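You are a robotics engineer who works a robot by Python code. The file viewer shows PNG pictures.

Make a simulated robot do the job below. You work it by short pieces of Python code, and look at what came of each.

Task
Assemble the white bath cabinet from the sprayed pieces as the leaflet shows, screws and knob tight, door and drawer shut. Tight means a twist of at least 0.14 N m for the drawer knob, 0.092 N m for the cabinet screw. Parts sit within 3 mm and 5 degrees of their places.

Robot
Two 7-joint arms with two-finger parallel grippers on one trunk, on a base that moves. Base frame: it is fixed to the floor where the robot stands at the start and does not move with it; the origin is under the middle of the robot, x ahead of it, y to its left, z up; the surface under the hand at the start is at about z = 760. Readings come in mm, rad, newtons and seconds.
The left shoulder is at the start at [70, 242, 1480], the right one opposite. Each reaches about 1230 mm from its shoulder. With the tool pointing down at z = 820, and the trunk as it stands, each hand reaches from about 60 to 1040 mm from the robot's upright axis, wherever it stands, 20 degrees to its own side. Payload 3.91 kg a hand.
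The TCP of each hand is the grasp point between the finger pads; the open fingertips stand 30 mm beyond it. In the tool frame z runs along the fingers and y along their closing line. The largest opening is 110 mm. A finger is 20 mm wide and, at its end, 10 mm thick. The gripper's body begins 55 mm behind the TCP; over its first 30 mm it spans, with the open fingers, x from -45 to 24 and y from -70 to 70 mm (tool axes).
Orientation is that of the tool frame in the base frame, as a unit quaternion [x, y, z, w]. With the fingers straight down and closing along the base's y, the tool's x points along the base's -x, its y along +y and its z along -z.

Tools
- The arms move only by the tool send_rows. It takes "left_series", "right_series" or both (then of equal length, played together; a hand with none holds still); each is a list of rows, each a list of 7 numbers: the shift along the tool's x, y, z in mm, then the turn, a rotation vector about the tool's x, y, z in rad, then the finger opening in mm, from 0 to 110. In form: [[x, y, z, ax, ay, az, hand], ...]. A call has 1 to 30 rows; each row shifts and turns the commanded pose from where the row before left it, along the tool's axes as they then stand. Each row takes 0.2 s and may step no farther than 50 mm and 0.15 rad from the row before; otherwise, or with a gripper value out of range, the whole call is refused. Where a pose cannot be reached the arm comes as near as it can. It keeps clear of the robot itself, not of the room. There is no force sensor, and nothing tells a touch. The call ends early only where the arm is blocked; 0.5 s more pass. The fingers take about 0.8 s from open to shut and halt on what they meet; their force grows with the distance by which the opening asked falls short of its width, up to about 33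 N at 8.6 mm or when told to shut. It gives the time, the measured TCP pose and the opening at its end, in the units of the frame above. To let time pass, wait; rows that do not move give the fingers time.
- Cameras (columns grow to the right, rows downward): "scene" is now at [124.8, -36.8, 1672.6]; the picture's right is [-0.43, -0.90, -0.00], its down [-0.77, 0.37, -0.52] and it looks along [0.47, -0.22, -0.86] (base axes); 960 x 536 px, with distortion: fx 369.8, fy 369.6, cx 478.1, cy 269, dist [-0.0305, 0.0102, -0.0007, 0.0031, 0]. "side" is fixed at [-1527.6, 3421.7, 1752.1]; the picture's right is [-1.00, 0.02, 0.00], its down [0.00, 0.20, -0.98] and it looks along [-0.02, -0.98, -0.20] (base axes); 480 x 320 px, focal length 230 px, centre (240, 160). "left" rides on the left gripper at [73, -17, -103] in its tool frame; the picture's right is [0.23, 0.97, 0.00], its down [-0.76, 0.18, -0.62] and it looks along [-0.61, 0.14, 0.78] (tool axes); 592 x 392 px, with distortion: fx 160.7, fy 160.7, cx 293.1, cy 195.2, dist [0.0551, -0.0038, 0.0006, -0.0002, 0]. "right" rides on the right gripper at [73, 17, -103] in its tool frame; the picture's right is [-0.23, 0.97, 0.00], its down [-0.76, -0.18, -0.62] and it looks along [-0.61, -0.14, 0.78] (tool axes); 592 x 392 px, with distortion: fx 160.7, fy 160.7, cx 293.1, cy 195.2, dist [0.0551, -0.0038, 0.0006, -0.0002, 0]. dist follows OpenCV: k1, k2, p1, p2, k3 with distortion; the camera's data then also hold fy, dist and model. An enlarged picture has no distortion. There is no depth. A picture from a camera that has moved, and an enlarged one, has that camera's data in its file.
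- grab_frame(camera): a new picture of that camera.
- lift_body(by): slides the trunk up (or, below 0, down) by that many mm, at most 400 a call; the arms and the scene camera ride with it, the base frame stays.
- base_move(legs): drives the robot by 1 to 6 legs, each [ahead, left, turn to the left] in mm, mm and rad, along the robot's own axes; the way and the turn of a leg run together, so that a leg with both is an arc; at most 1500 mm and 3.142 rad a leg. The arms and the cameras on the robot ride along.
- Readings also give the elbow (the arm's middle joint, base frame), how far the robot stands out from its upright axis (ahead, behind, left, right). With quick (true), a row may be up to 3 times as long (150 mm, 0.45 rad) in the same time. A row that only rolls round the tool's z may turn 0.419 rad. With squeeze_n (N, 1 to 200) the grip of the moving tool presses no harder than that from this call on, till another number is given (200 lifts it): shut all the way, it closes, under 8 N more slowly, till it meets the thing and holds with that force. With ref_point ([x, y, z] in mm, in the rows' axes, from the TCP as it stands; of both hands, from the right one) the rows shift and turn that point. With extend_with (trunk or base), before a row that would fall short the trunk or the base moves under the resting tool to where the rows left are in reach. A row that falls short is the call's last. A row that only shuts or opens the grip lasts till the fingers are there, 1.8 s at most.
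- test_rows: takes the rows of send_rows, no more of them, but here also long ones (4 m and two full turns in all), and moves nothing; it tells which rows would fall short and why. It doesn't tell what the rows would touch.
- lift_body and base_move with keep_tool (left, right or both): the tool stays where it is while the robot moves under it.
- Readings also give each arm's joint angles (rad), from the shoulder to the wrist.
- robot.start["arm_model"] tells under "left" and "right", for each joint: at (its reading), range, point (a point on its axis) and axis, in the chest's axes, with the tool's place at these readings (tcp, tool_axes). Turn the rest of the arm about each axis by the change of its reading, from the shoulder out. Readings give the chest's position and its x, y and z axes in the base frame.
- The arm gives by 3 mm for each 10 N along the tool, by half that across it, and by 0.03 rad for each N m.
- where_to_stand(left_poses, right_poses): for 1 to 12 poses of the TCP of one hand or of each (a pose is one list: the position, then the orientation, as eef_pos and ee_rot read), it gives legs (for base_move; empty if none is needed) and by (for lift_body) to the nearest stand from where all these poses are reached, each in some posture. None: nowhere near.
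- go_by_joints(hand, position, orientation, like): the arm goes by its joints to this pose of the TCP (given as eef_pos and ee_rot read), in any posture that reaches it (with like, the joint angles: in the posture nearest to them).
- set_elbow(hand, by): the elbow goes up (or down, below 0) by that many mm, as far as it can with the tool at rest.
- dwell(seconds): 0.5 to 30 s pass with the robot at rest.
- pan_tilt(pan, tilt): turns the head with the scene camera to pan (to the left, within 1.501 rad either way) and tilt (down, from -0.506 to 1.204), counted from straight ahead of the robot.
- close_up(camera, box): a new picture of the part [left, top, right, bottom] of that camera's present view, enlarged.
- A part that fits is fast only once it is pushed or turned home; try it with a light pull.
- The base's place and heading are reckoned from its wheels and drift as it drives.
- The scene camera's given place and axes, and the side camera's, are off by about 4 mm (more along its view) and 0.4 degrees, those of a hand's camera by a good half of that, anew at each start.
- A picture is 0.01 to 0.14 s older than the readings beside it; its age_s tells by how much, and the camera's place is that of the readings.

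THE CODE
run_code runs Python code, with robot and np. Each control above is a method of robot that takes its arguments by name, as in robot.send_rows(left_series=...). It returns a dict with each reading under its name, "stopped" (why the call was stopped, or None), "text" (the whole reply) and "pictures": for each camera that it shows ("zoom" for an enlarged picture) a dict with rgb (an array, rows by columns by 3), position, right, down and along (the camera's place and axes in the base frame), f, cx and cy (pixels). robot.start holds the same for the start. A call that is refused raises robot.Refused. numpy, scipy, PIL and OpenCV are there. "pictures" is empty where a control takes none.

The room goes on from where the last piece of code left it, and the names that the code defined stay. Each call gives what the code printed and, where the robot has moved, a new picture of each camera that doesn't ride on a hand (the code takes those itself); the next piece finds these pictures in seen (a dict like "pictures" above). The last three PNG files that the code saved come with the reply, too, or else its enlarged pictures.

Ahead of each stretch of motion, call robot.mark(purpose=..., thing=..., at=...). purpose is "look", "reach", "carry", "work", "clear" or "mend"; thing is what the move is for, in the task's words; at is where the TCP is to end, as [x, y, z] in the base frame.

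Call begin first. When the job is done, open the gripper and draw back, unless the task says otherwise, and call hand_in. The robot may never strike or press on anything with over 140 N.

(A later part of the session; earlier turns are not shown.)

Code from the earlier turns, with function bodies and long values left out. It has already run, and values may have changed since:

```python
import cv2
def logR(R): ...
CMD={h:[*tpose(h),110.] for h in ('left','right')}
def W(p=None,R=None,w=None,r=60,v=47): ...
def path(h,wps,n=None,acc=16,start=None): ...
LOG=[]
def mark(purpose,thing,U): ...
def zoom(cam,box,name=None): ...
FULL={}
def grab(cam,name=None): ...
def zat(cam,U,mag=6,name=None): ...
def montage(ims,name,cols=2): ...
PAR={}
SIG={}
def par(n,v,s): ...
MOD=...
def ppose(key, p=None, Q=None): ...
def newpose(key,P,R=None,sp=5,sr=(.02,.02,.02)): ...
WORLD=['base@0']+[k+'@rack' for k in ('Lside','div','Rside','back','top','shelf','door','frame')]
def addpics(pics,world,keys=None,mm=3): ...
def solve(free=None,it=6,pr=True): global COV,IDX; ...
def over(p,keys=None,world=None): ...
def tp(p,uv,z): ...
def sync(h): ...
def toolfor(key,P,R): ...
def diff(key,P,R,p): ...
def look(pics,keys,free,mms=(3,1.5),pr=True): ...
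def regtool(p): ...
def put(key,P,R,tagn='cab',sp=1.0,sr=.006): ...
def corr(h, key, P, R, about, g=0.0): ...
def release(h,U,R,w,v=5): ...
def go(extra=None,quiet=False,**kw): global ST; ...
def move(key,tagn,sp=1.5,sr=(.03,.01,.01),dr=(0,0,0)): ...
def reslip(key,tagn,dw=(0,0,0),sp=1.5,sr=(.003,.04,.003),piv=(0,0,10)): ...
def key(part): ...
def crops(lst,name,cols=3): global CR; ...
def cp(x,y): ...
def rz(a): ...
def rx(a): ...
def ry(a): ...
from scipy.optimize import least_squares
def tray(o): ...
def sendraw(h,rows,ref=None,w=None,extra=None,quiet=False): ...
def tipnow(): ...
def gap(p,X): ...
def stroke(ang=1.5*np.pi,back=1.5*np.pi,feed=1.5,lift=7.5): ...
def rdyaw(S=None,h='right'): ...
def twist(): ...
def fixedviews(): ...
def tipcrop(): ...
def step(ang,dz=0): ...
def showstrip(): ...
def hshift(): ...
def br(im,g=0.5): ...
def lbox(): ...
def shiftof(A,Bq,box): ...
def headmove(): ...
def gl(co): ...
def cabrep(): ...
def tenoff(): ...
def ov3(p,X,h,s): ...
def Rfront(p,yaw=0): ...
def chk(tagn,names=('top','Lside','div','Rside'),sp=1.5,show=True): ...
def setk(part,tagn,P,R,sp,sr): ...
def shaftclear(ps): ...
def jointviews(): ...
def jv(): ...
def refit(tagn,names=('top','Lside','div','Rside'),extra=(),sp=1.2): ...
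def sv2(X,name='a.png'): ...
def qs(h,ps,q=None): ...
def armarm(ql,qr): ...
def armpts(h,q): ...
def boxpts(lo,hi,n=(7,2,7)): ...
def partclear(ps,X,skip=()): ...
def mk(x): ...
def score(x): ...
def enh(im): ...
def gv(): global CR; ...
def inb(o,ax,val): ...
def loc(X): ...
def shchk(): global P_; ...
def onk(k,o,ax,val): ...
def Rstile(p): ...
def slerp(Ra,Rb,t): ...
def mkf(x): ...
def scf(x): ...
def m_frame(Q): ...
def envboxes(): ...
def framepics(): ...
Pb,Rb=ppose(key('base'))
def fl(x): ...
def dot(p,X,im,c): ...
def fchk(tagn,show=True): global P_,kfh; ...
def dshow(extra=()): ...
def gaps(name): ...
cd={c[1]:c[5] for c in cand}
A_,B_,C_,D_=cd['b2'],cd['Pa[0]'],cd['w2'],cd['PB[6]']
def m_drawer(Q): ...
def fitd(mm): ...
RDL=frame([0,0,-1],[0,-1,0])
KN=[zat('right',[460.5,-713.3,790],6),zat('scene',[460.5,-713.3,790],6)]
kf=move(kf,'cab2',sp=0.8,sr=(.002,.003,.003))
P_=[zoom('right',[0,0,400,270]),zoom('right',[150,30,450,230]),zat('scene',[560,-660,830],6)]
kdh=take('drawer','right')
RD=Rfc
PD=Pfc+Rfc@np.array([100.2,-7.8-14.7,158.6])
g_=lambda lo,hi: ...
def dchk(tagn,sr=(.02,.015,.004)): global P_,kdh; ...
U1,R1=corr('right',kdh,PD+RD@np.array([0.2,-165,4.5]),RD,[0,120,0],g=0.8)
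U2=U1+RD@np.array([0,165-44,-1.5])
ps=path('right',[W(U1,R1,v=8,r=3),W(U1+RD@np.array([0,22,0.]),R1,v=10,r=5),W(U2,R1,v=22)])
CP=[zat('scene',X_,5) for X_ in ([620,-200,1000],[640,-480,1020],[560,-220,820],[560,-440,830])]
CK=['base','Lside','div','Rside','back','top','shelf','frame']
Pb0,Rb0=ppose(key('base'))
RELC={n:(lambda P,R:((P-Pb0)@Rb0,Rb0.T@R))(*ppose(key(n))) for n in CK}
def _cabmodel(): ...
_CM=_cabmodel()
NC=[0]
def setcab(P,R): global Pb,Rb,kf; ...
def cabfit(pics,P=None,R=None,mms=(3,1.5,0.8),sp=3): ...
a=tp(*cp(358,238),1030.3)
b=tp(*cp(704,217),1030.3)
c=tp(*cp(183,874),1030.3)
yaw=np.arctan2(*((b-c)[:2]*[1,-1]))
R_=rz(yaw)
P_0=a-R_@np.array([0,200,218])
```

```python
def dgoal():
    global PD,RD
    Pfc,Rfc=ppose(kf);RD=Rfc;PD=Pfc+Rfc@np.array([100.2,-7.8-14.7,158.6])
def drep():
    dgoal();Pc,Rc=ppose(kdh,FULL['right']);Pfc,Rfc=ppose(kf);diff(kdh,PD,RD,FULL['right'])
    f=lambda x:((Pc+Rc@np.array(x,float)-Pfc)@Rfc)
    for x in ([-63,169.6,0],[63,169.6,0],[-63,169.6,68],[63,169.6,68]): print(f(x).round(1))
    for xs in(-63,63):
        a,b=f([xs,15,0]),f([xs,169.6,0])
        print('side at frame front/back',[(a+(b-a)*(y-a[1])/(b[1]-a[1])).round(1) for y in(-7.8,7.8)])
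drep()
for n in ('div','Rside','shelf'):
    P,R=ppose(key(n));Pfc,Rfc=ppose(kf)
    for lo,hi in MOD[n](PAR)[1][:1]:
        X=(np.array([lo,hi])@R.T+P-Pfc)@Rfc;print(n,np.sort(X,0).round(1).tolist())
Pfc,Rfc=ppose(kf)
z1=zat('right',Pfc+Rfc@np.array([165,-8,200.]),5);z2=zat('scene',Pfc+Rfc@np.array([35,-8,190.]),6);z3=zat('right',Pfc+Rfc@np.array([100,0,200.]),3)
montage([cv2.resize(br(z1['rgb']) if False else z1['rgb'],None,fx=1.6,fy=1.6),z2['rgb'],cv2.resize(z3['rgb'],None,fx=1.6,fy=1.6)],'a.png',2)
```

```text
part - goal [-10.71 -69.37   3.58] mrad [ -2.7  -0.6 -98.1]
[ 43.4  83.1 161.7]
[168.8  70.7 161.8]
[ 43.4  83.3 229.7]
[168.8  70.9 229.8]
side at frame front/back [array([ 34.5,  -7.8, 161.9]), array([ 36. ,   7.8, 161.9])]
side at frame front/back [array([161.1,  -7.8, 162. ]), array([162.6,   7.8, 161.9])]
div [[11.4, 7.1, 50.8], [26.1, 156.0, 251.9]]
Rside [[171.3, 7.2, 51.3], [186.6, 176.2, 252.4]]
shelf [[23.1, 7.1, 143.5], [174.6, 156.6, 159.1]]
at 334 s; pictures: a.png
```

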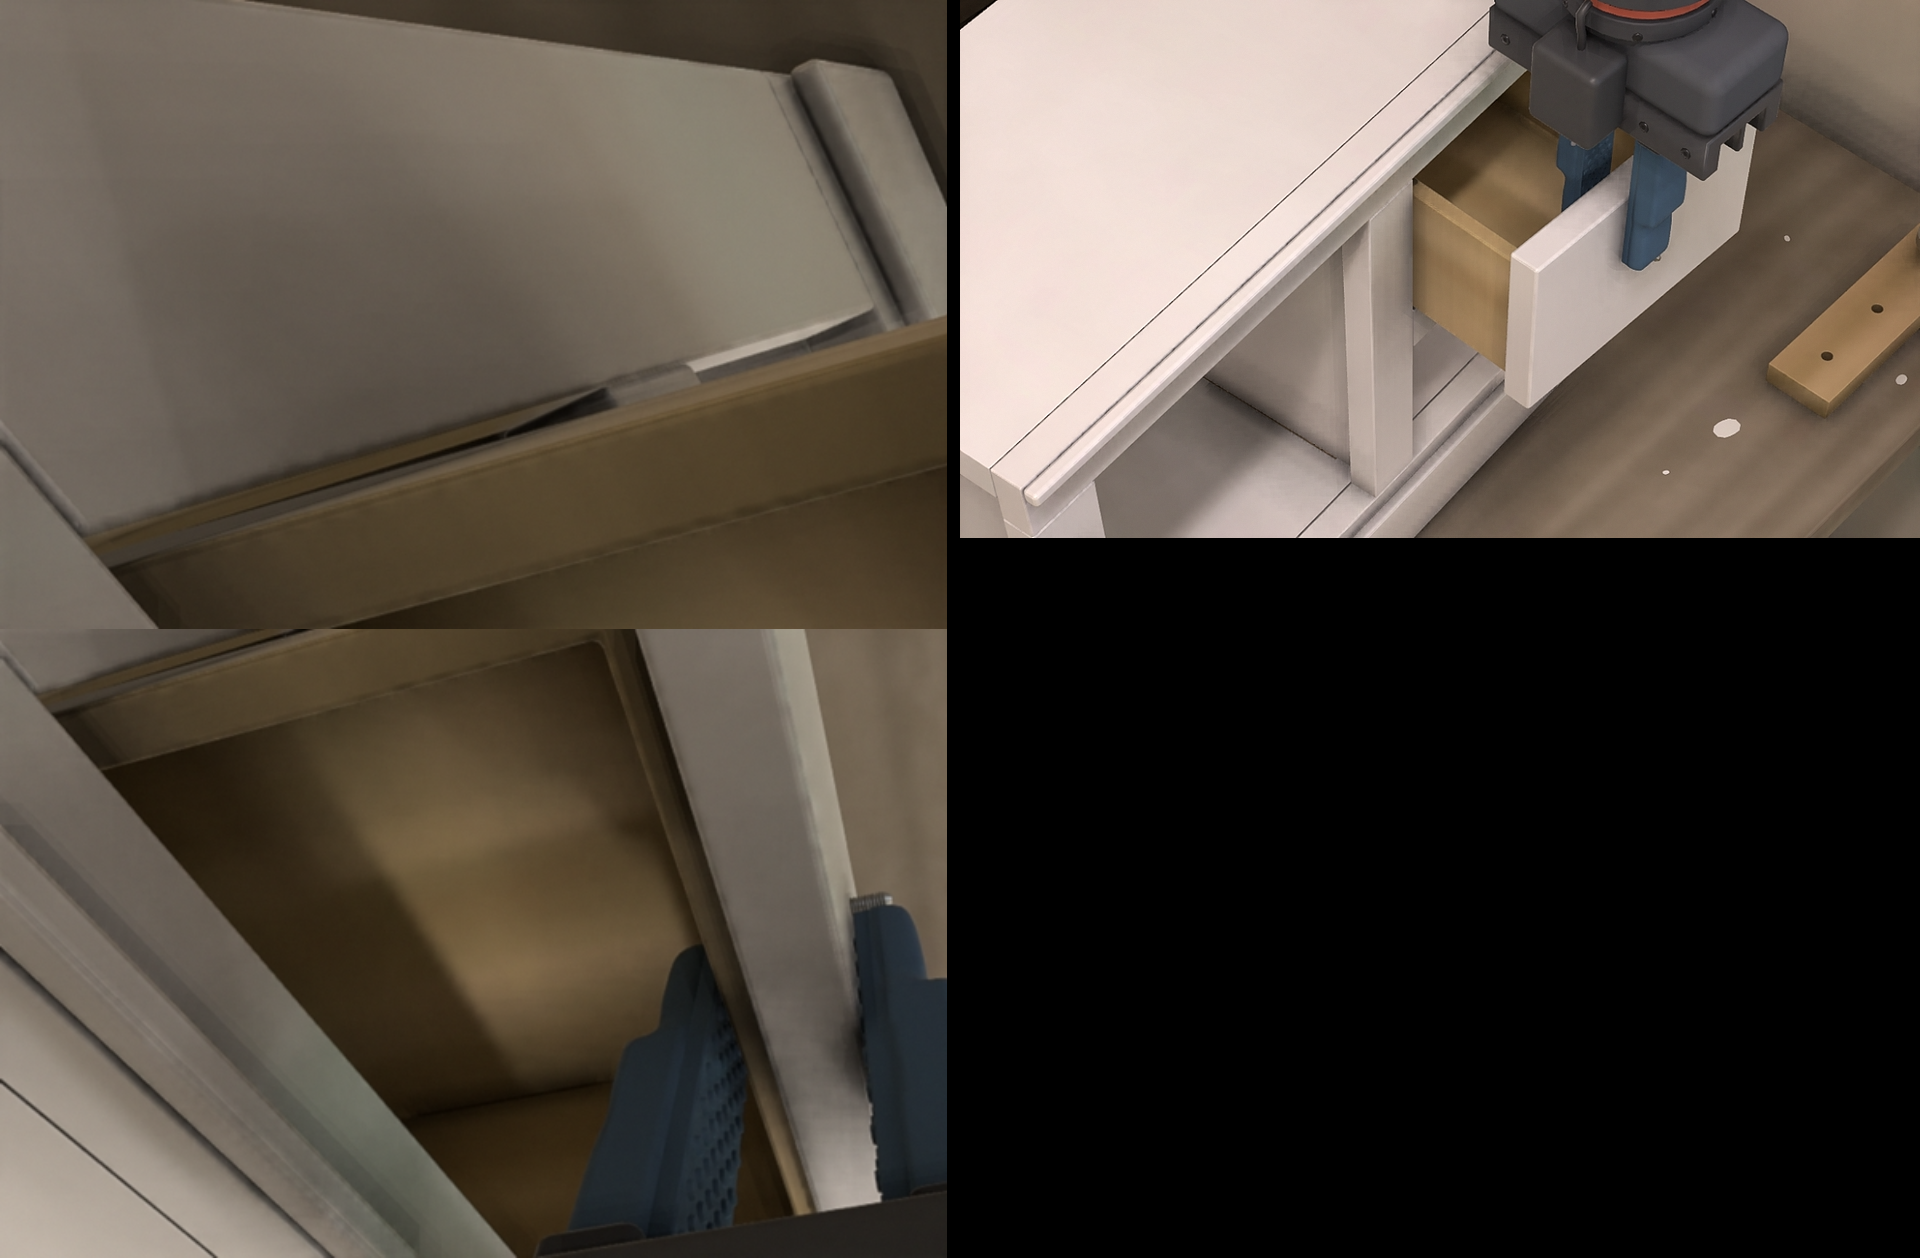

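```python
U1,R1=toolfor(kdh,PD+RD@np.array([0,-69.5,3.0]),RD)
mark('mend','drawer',U1)
ps=path('right',[W(U1,R1,v=10)],n=4);go(right=ps)
def dchk2(tagn,show=True):
    global kdh,P_,CP
    grab('right');Pc,Rc=ppose(kdh,FULL['right'])
    P_=[zoom('right',[0,0,400,270]),zoom('right',[150,30,450,230]),zat('scene',Pc+Rc@np.array([0,30,40.]),6)]
    CP=[zat('scene',X_,5) for X_ in ([620,-200,1000],[640,-480,1020],[560,-220,820])]
    kdh=reslip(kdh,tagn,sp=0.6,sr=(.006,.006,.004));look(P_,[kdh],[kdh],mms=(2,0.8))
    cabfit(CP+P_[::2]);drep()
    if show: montage([over(p,[kdh,kf]) for p in P_],'a.png',2)
dchk2('d')
```

```text
t 335.6 rows 4
right at [ 494.1 -464.6 1003. ] err [ 0.7 -0.   1.3] mrad [-6. -4. -6.] read-cam [10.7  4.6 -0.2] w 22.9 q [ 1.45  1.07 -1.97  1.81  1.36 -1.09 -1.22] elb [  79. -607. 1434.]
n 201 median 0.33 >3: 0.0
n 896 median 0.36 >3: 0.0
cab [ 572.8 -364.1  812.8] mrad [-0.1 -0.7 76.8] moved [16.8 -6.4  0.4]
part - goal [  1.35 -67.5    3.46] mrad [ 1.3 -7.1 -3. ]
[ 39.1  79.8 161.8]
[165.1  79.4 162.7]
[ 38.6  79.7 229.8]
[164.6  79.3 230.7]
side at frame front/back [array([ 38.8,  -7.8, 161.7]), array([ 38.8,   7.8, 161.7])]
side at frame front/back [array([164.8,  -7.8, 162.6]), array([164.8,   7.8, 162.6])]
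at 336 s; pictures: scene, side, a.png
```

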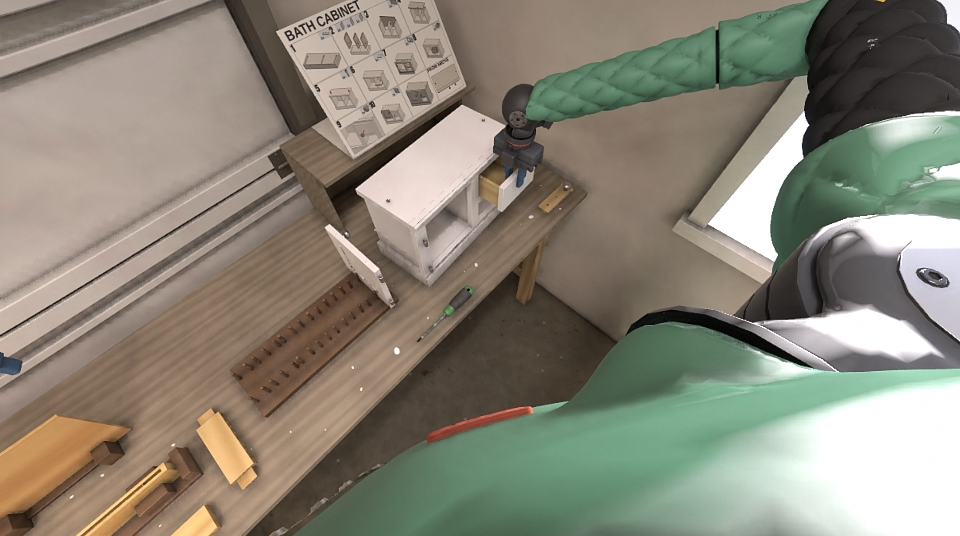

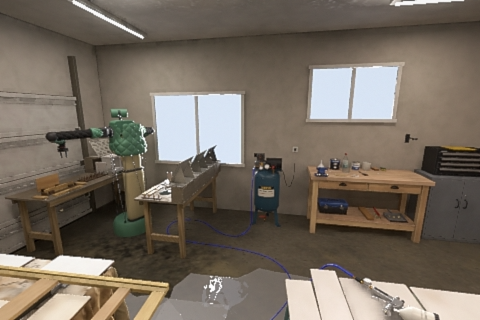

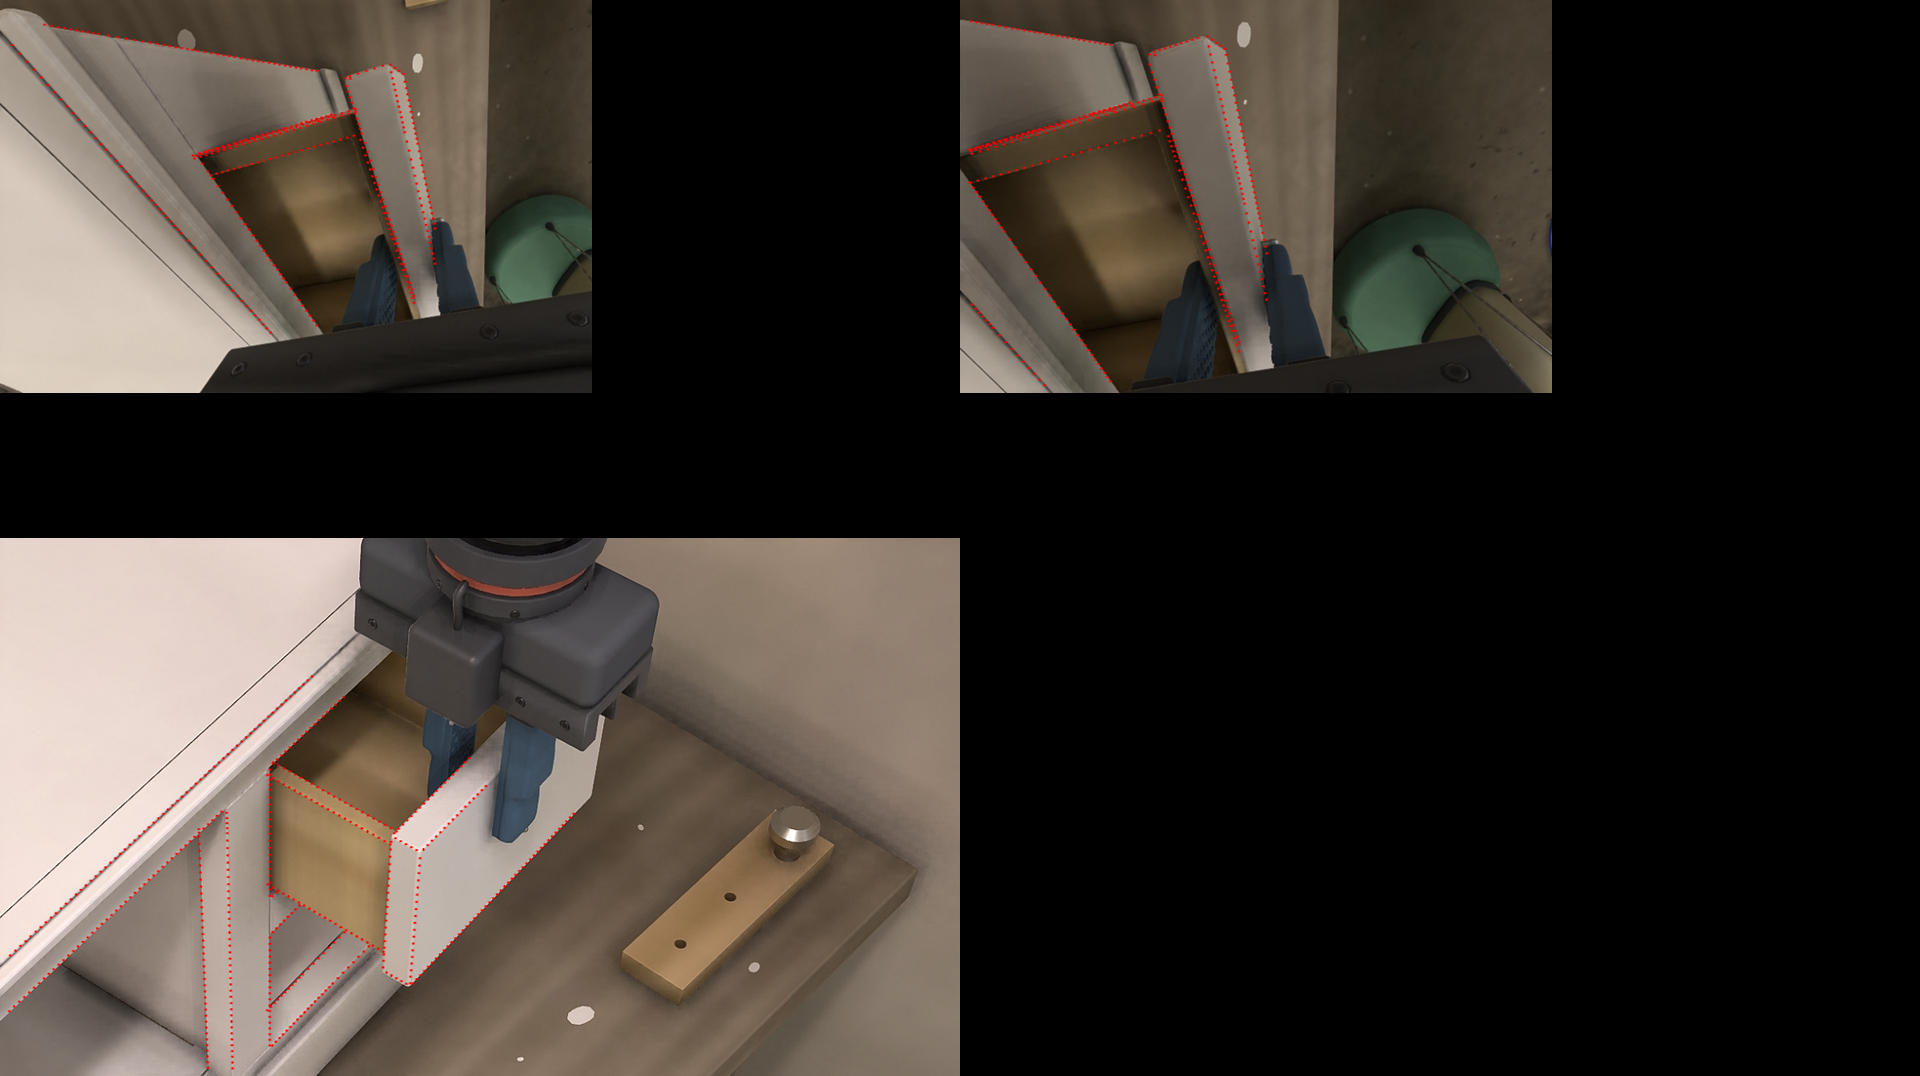

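```python
mark('carry','drawer',toolfor(kdh,PD+RD@np.array([0,-36,0.]),RD)[0])
U1,R1=corr('right',kdh,PD+RD@np.array([-0.2,-55,3.0]),RD,[0,60,0],g=0.6)
go(right=path('right',[W(U1,R1,v=6)]))
dchk2('e',False)
```

```text
t 336.6 rows 3
right at [ 506.4 -461.9 1003.1] err [-0.4  0.5  1.2] mrad [ 3. -1.  8.] read-cam [10.4  5.5 -1.1] w 22.9 q [ 1.45  1.05 -1.96  1.79  1.37 -1.09 -1.24] elb [  90. -603. 1431.]
n 192 median 0.31 >3: 0.0
n 884 median 0.35 >3: 0.0
cab [ 572.8 -363.3  813.2] mrad [-0.1 -1.1 77.7] moved [16.9 -5.6  0.8]
part - goal [  0.35 -55.13   2.81] mrad [ 0.7 -1.4  5. ]
[ 36.7  91.7 161.4]
[162.7  92.3 161.6]
[ 36.6  91.6 229.4]
[162.6  92.2 229.6]
side at frame front/back [array([ 37.2,  -7.8, 161.4]), array([ 37.1,   7.8, 161.4])]
side at frame front/back [array([163.2,  -7.8, 161.5]), array([163.1,   7.8, 161.6])]
at 337 s; pictures: scene, side, 1570_zoom.png, 1571_zoom.png, 1572_zoom.png
```

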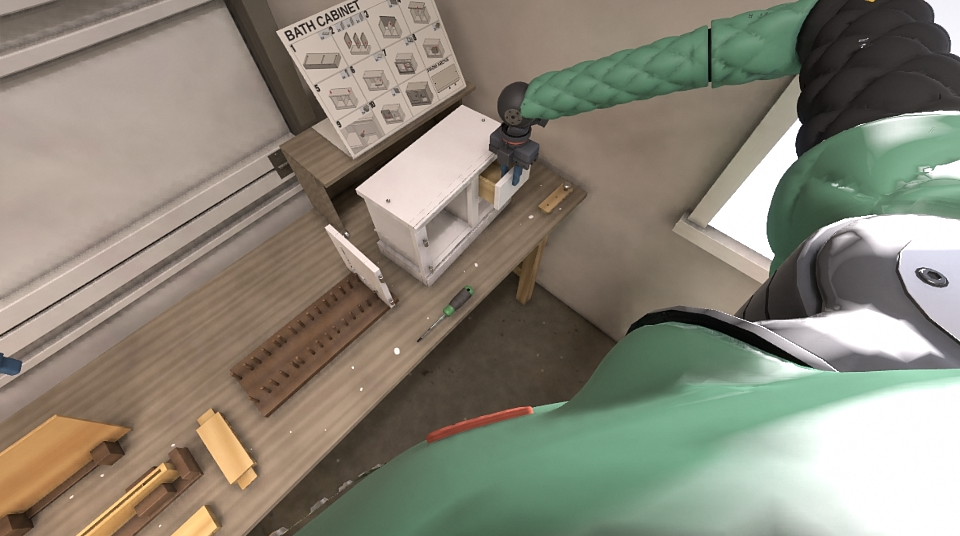

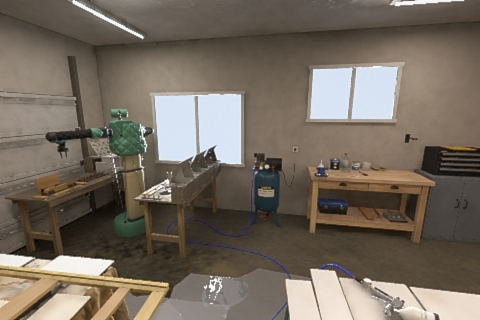

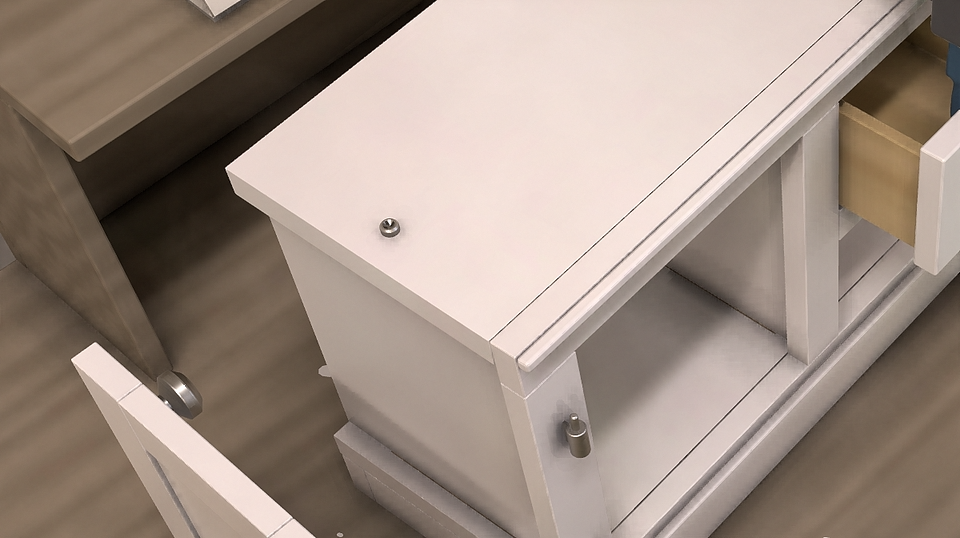

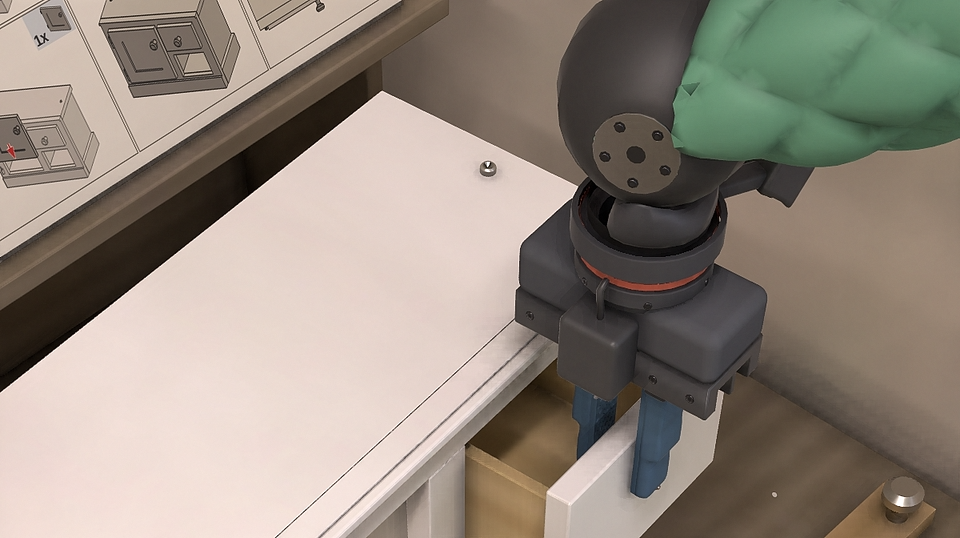

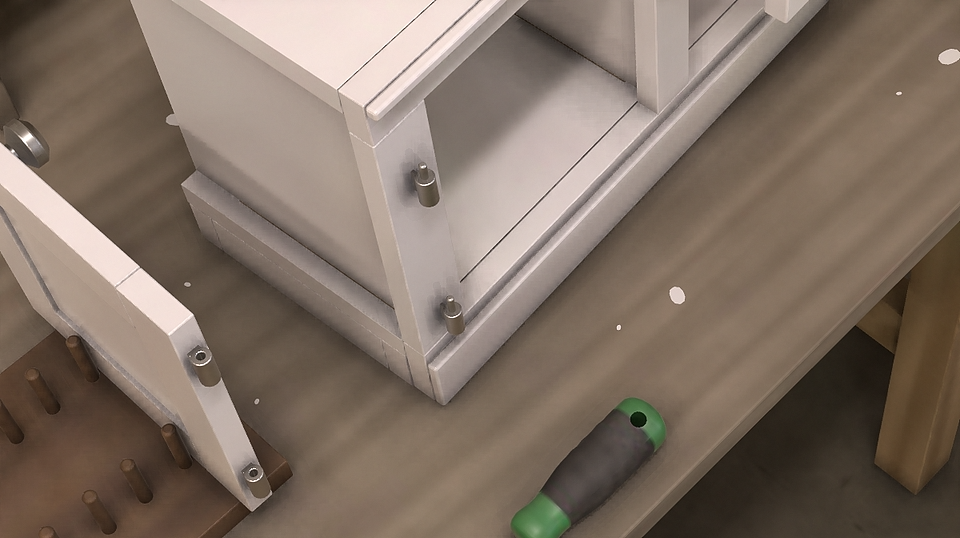

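```python
def cabfit(pics,P=None,R=None,mms=(3,1.5,0.8),sp=3):
    if P is None: P,R=ppose(key('base'))
    P=np.array([P[0],P[1],812.35]);R=rz(logR(R)[2])
    k='cab@%d'%(NC[0]+1);newpose(k,P,R,sp=sp,sr=(.0005,.0005,.02));SIG[k][1][2]=0.15
    w=[k]+[x for x in WORLD if x.split('@')[0] not in CK]
    for mm in mms: addpics(pics,w,[k],mm=mm);solve([k]+[n for n in PAR if n.startswith('n_') and n.endswith('_%d'%len(LOG))],it=3,pr=mm==mms[-1])
    P,R=ppose(k);setcab(P,R);print('cab',P.round(1),'mrad',(1000*logR(R)).round(1),'moved',(P-Pb0).round(1));return k
cabfit(CP+P_[::2]);drep()
U1,R1=corr('right',kdh,PD+RD@np.array([0,-36.0,0.8]),RD,[0,60,0],g=0.5)
go(right=path('right',[W(U1+[0,0,1.5]-RD[:,1]*3,R1,v=7,r=2),W(U1,R1,v=3)]))
dchk2('f',False)
z1=zat('scene',CMD['right'][0]+[20,0,20],6,'a.png')
```

```text
n 1576 median 0.35 >3: 0.0
cab [ 573.2 -363.6  812.4] mrad [ 0.  -0.2 77.8] moved [17.2 -5.8  0.1]
part - goal [  0.31 -55.36   3.25] mrad [ 1.7 -1.6  4.9]
[ 36.7  91.4 162. ]
[162.7  92.1 162.2]
[ 36.6  91.3 230. ]
[162.6  91.9 230.2]
side at frame front/back [array([ 37.2,  -7.8, 161.9]), array([ 37.1,   7.8, 161.9])]
side at frame front/back [array([163.2,  -7.8, 162.1]), array([163.1,   7.8, 162.1])]
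t 337.9 rows 4
right at [ 525.8 -460.   999.8] err [-0.5  1.1  0.5] mrad [-2. -2.  4.] read-cam [10.6  5.1  0.5] w 22.9 q [ 1.44  1.02 -1.95  1.75  1.38 -1.09 -1.24] elb [ 107. -599. 1427.]
n 175 median 0.31 >3: 0.0
n 857 median 0.36 >3: 0.0
cab [ 573.  -363.4  812.4] mrad [ 0.  -0.2 78. ] moved [17.  -5.7  0.1]
part - goal [  0.14 -35.89   0.31] mrad [ 2.  -2.5  5.3]
[ 36.4 110.9 159.1]
[162.4 111.5 159.4]
[ 36.3 110.7 227.1]
[162.3 111.4 227.4]
side at frame front/back [array([ 37.1,  -7.8, 158.9]), array([ 37. ,   7.8, 158.9])]
side at frame front/back [array([163.1,  -7.8, 159.2]), array([163. ,   7.8, 159.2])]
at 338 s; pictures: scene, side, a.png
```

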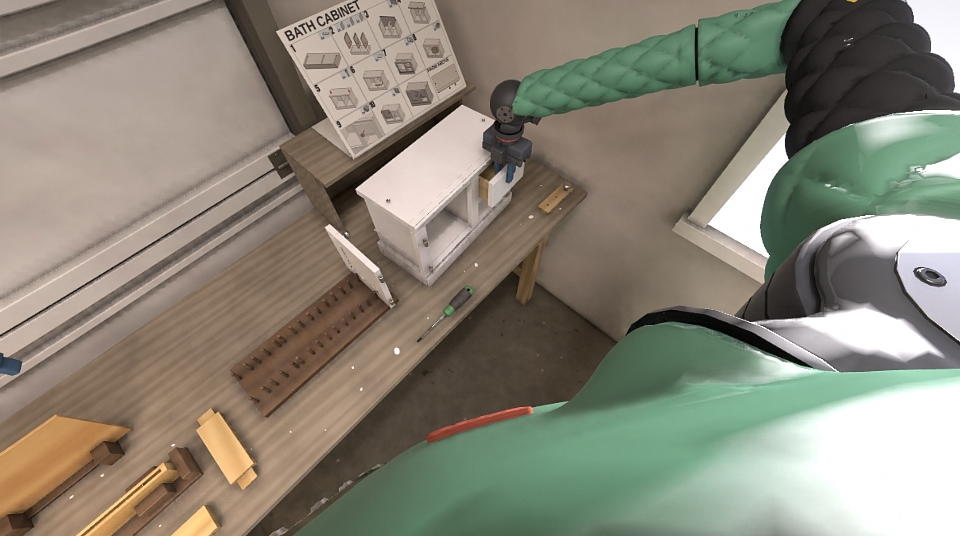

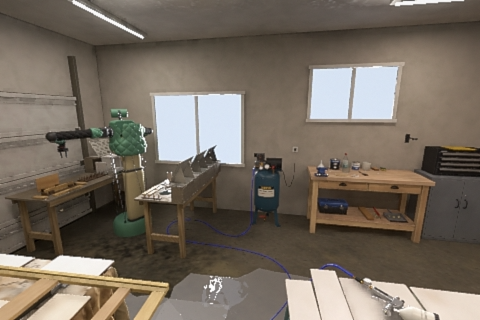

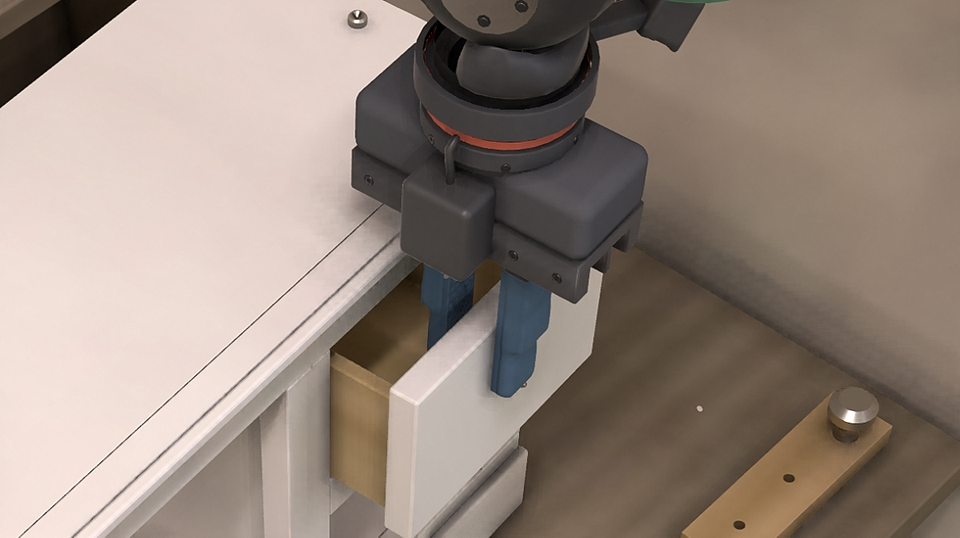

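```python
Pc,Rc=ppose(kdh,FULL['right'])
def dl(x): return PD+RD@np.array(x,float)
mark('clear','drawer',dl([0,-58,92]))
release('right',CMD['right'][0]+[0,0,-1.0],CMD['right'][1],28,v=3)
kd=put(kdh,Pc,Rc,'in',sp=1,sr=.006)
U0,R0_=sync('right')
Rp=RD@rx(0.2)@RDL;print((RD.T@Rp[:,2]).round(2))
ps=path('right',[W(U0+[0,0,47],R0_,28,v=18,r=7),W(dl([0,-59,125]),Rp,0,v=20,r=8),W(dl([0,-59,92]),Rp,0,v=18)]);print(len(ps))
mark('reach','drawer',dl([0,-59,92]))
go(right=ps)
grab('right');P_=[zoom('right',[0,0,400,270]),zat('scene',dl([0,-30,50]),6)]
kd=move(kd,'in2',sp=1.5,sr=(.01,.02,.02));look(P_,[kd],[kd],mms=(3,1.5,0.8));diff(kd,PD,RD,P_[0])
montage([over(p,[kd]) for p in P_],'a.png',2)
```

```text
t 338.5 rows 2
right at [ 525.9 -460.1  999.4] err [-0.4  0.9  1. ] mrad [-1.  1. -7.] read-cam [10.5  5.2  0.1] w 27.9 q [ 1.44  1.01 -1.95  1.75  1.39 -1.09 -1.24] elb [ 110. -597. 1428.]
[-0.    0.2  -0.98]
9
t 340.9 rows 9
right at [ 494.1 -472.  1012.3] err [ 1.3 -0.2  0.4] mrad [ 2. -1.  3.] read-cam [10.3  3.8  0. ] w 0.0 q [ 1.42  1.15 -1.93  1.86  1.27 -0.92 -1.22] elb [  37. -611. 1428.]
n 112 median 0.26 >3: 0.0
part - goal [ -0.72 -35.91   1.07] mrad [9.5 1.8 5. ]
at 341 s; pictures: scene, side, a.png
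```

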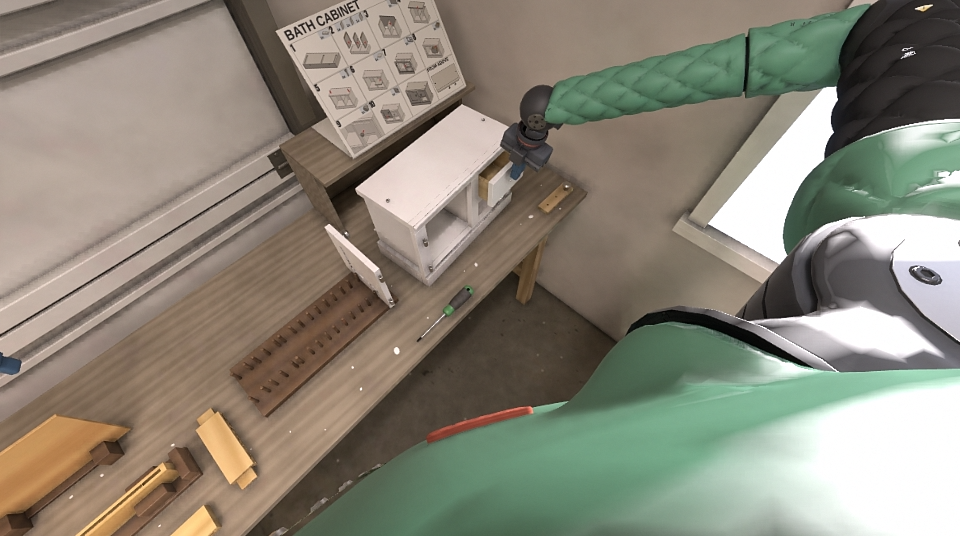

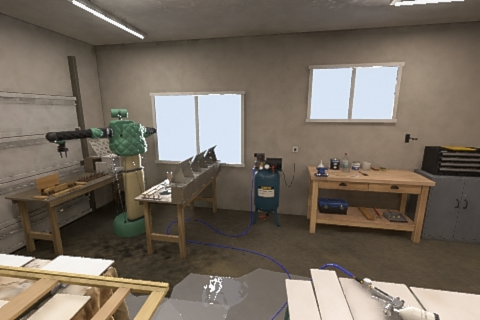

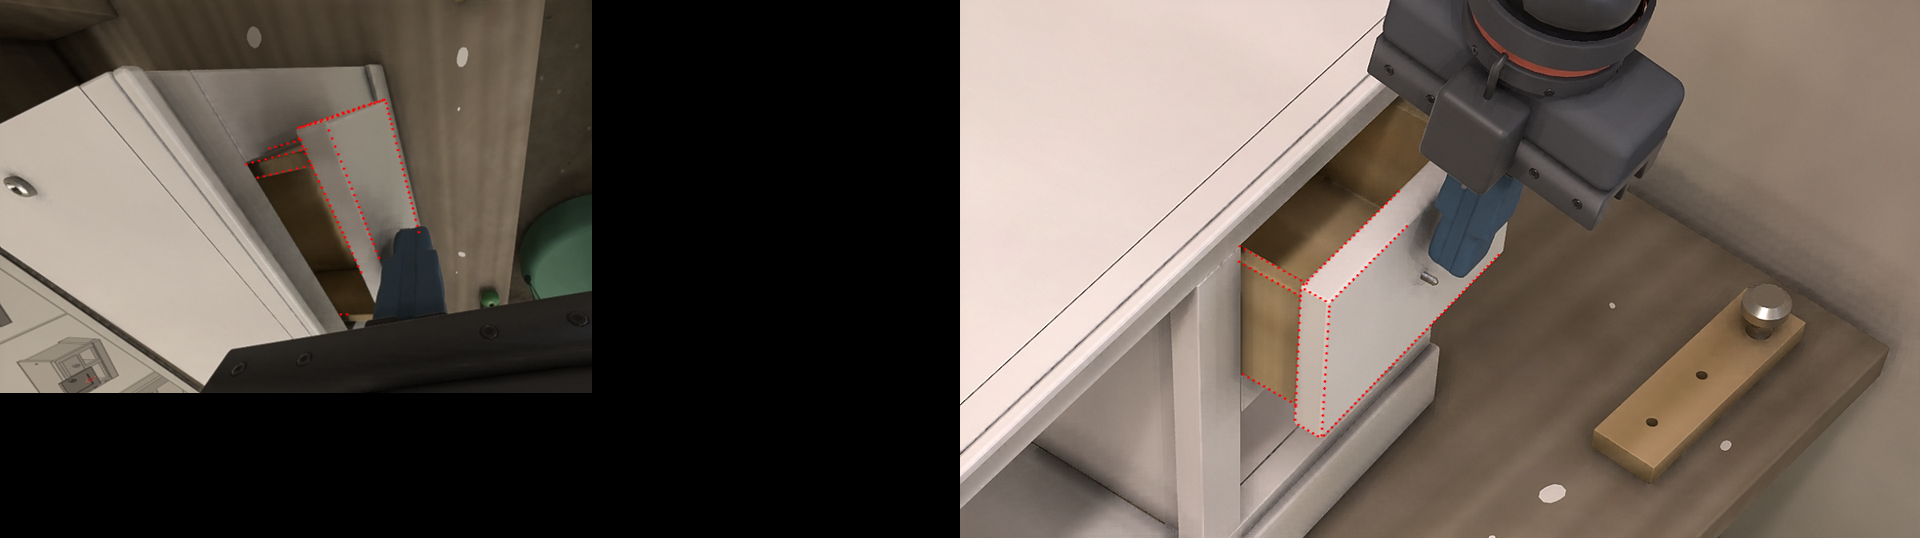

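```python
sync('right')
mark('work','drawer',dl([0,-15,92]))
go(right=path('right',[W(dl([0,-22,92]),None,v=14,r=3),W(dl([0,-15.0,92]),None,v=4)]))
def dchk3(tagn):
    global kd,P_,CP
    grab('right');P_=[zoom('right',[0,0,400,270]),zat('scene',dl([0,0,50]),6)]
    CP=[zat('scene',X_,5) for X_ in ([620,-200,1000],[640,-480,1020],[560,-220,820])]
    cabfit(CP+P_[:1]);dgoal()
    kd=setk('drawer',tagn,PD+RD@[0,-1,0.3],RD,1.5,(.005,.005,.02));look(P_,[kd],[kd],mms=(3,1.5,0.8));diff(kd,PD,RD,P_[0])
    z=zat('right',dl([60,14,84]),6)
    montage([over(P_[0],[kd]),P_[1]['rgb'],z['rgb']],'a.png',2)
dchk3('in3')
```

```text
t 342.2 rows 5
right at [ 535.5 -469.1 1013. ] err [-1.1 -0.9  1.2] mrad [-2.  3.  1.] read-cam [10.1  5.7 -1.3] w 0.0 q [ 1.44  1.07 -1.94  1.79  1.31 -0.92 -1.23] elb [  77. -604. 1431.]
n 570 median 0.44 >3: 0.0
cab [ 574.2 -364.3  812.4] mrad [-0.   0.  78.6] moved [18.2 -6.6  0.1]
n 653 median 0.44 >3: 0.0
part - goal [-1.14 -1.25  0.08] mrad [-1.  -0.1  8. ]
at 342 s; pictures: scene, side, a.png
```

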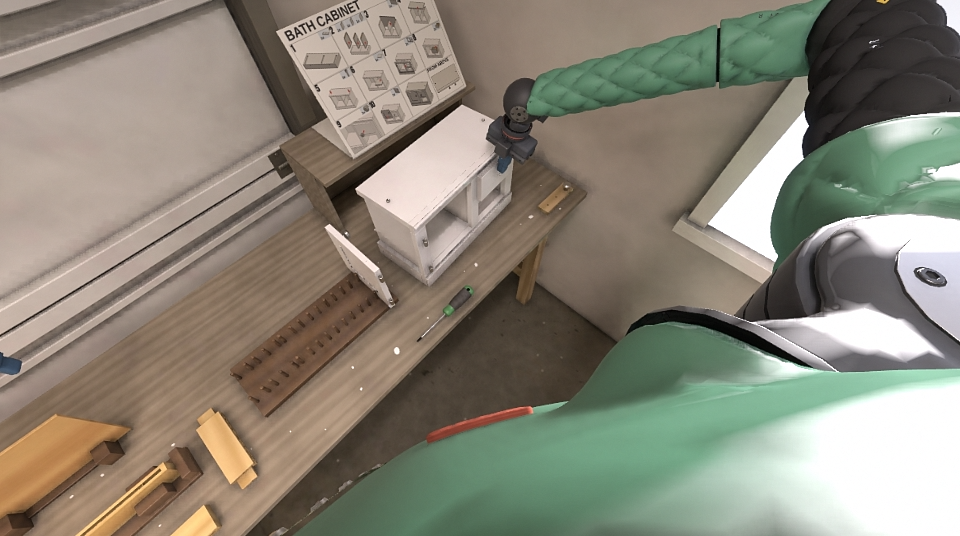

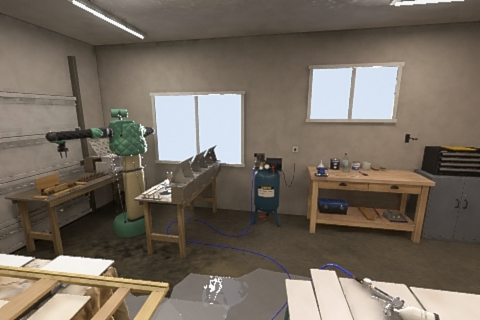

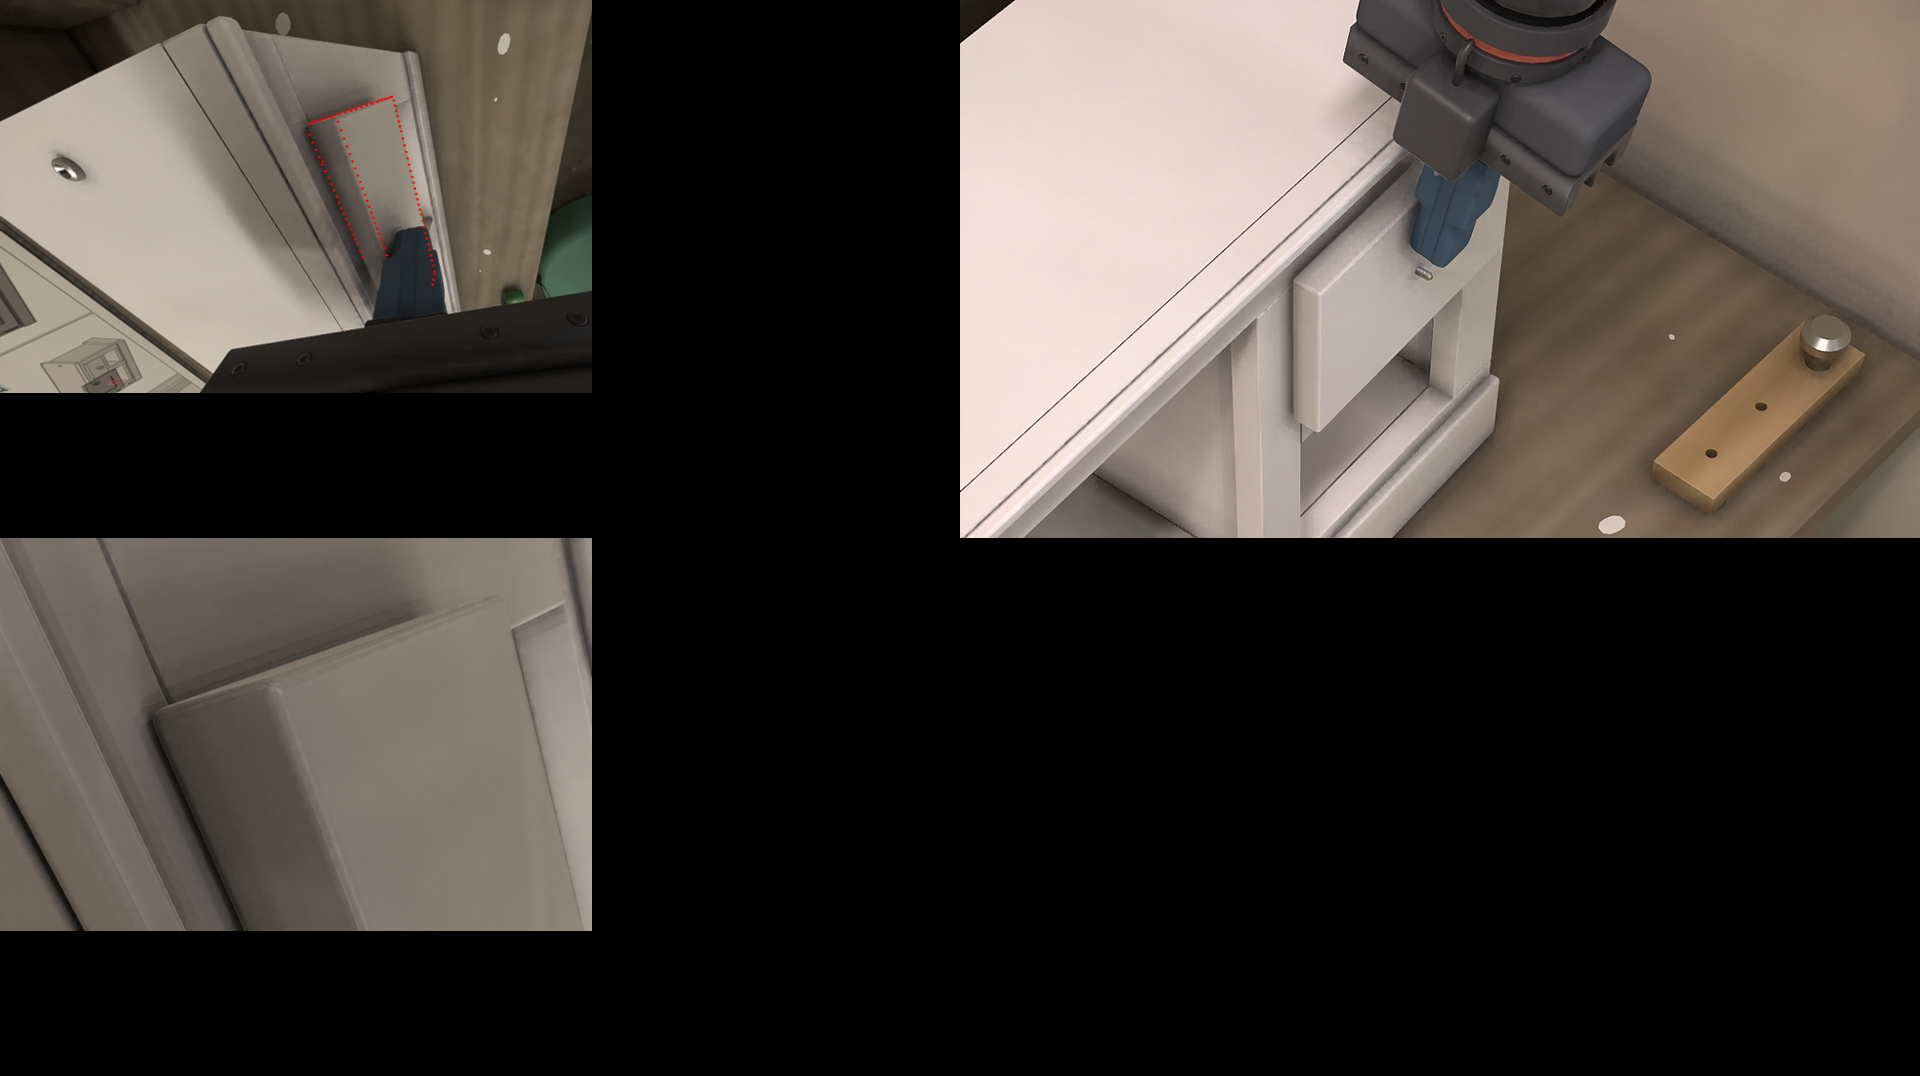

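```python
Xk=np.array([460.5,-713.3,790.])
KN.append(zat('scene',Xk,6));regtool(KN[-1])
crops([(KN[0],Xk,150,2),(KN[1],Xk,50,6),(A_,Xk,50,6),(C_,Xk,60,5),(KN[2],Xk,50,6),(B_,Xk,50,6)],'a.png',3)
```

```text
at 342 s; pictures: a.png
```

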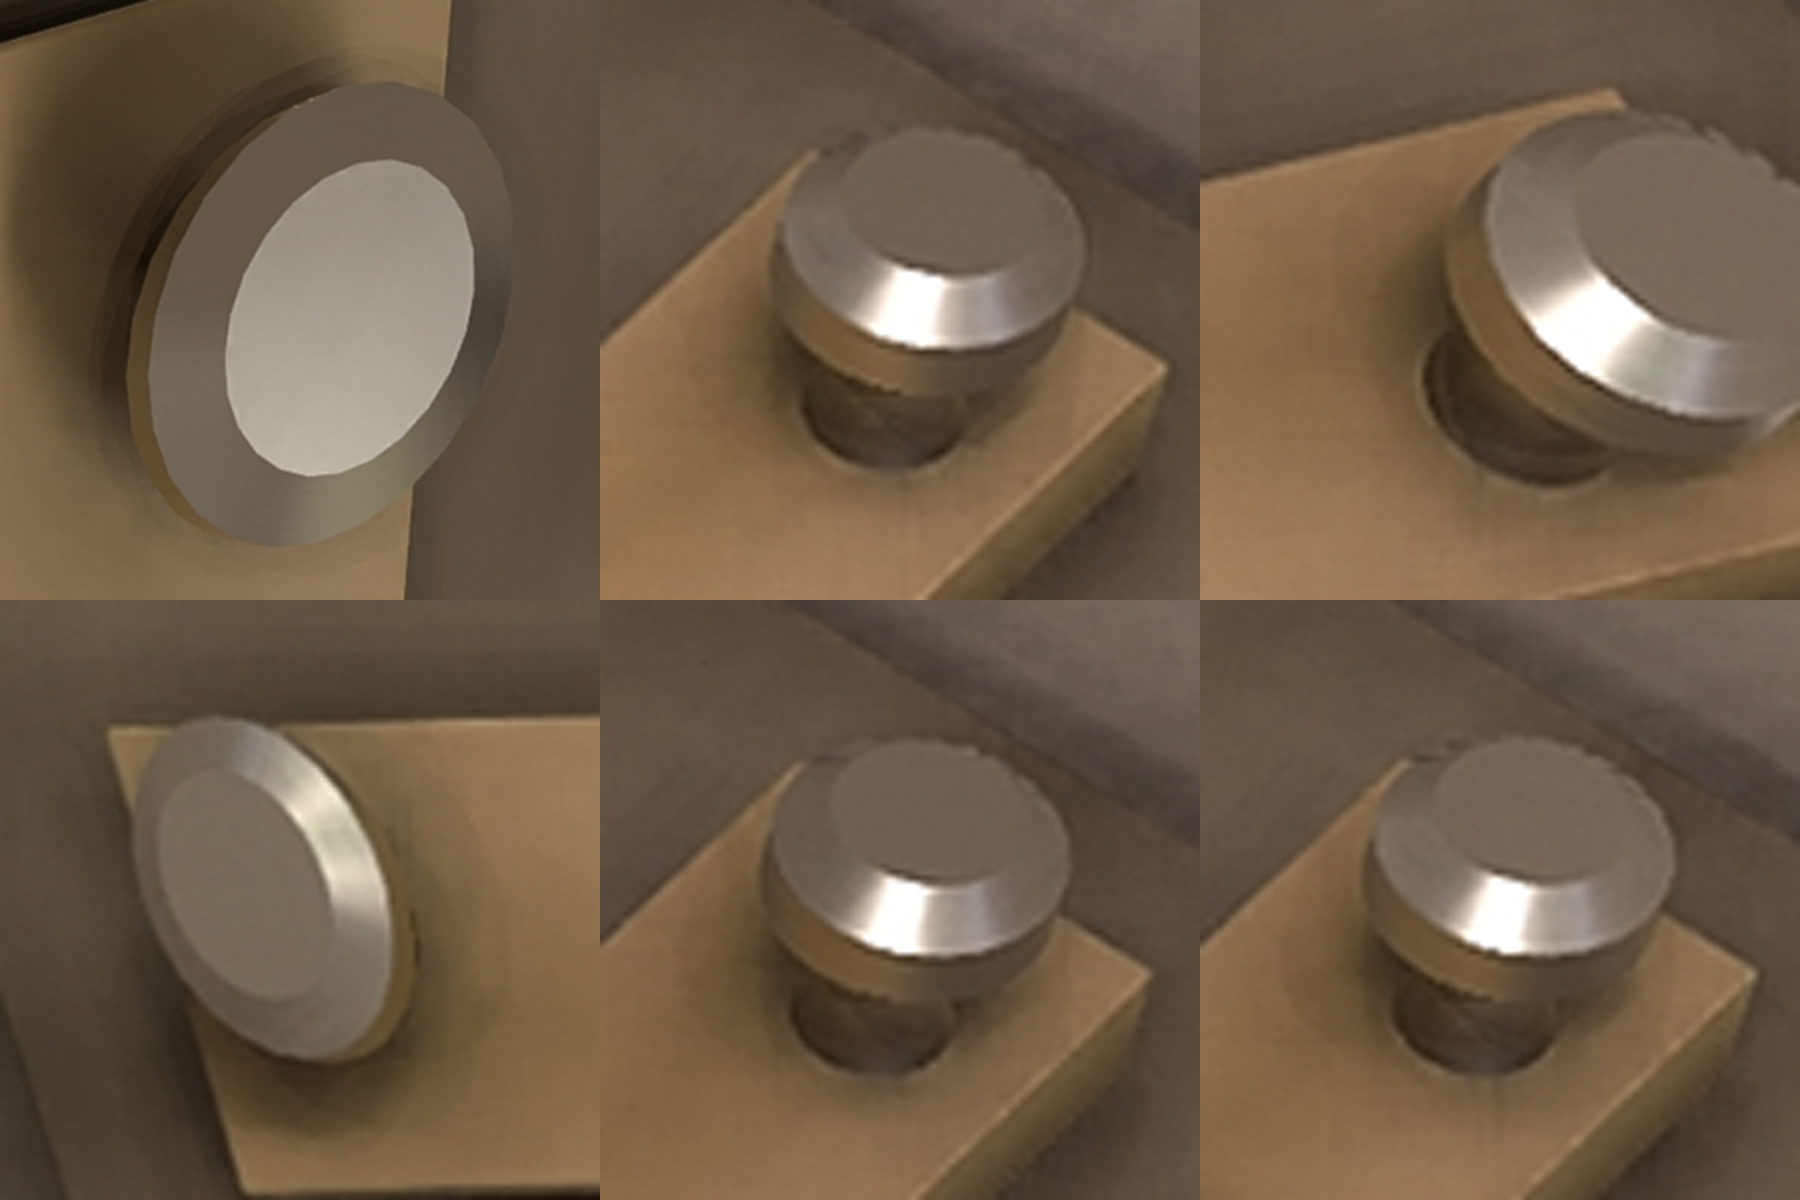

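```python
pts={'top':[(385,160),(440,180),(472,260),(455,360),(400,440),(320,476),(255,445),(226,350),(250,260),(310,190),(846,205),(900,262),(960,277),(1030,255),(1057,205),(225,770),(300,830),(334,920),(275,998),(200,950),(158,850),(1580,215),(1640,305),(1740,340)],
'rim1':[(390,82),(470,110),(513,220),(490,360),(400,495),(280,546),(190,505),(149,380),(180,240),(270,125),(782,230),(830,310),(940,349),(1040,320),(1086,250),(215,716),(310,770),(380,870),(390,960),(330,1060),(220,1020),(135,850),(1486,215),(1560,345),(1720,418)],
'rim2':[(126,385),(150,490),(770,275),(820,355),(920,395),(1010,378),(412,960),(1446,260),(1520,385),(1660,455)],
'hole':[(800,410),(840,458),(890,470),(945,450),(1422,380),(1470,455),(1550,485)]}
rays={k:[tray(cp(*q)) for q in v] for k,v in pts.items()}
def f(x):
    o=[]
    for k,(z,r) in zip(pts,((x[2],x[3]),(x[4],x[5]),(x[6],x[5]),(x[7],x[8]))):
        for a,d in rays[k]:
            X=a+d*(z-a[2])/d[2];o.append(np.hypot(X[0]-x[0],X[1]-x[1])-r)
    return o
s=least_squares(f,[460.5,-713.3,798,10,794,15,788,777,8],loss='soft_l1',f_scale=.3);print(s.x.round(1),np.abs(s.fun).max().round(2),np.std(s.fun).round(2))
KX=s.x.copy()
z1=zat('scene',[440,-760,800],3);z2=cd['w2']
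montage([z1['rgb'],zoom('right',[0,0,592,200])['rgb']],'a.png',1)
```

```text
[ 460.6 -714.6  801.     8.9  797.    13.4  791.1  774.9    7.3] 1.74 0.43
at 342 s; pictures: a.png
```

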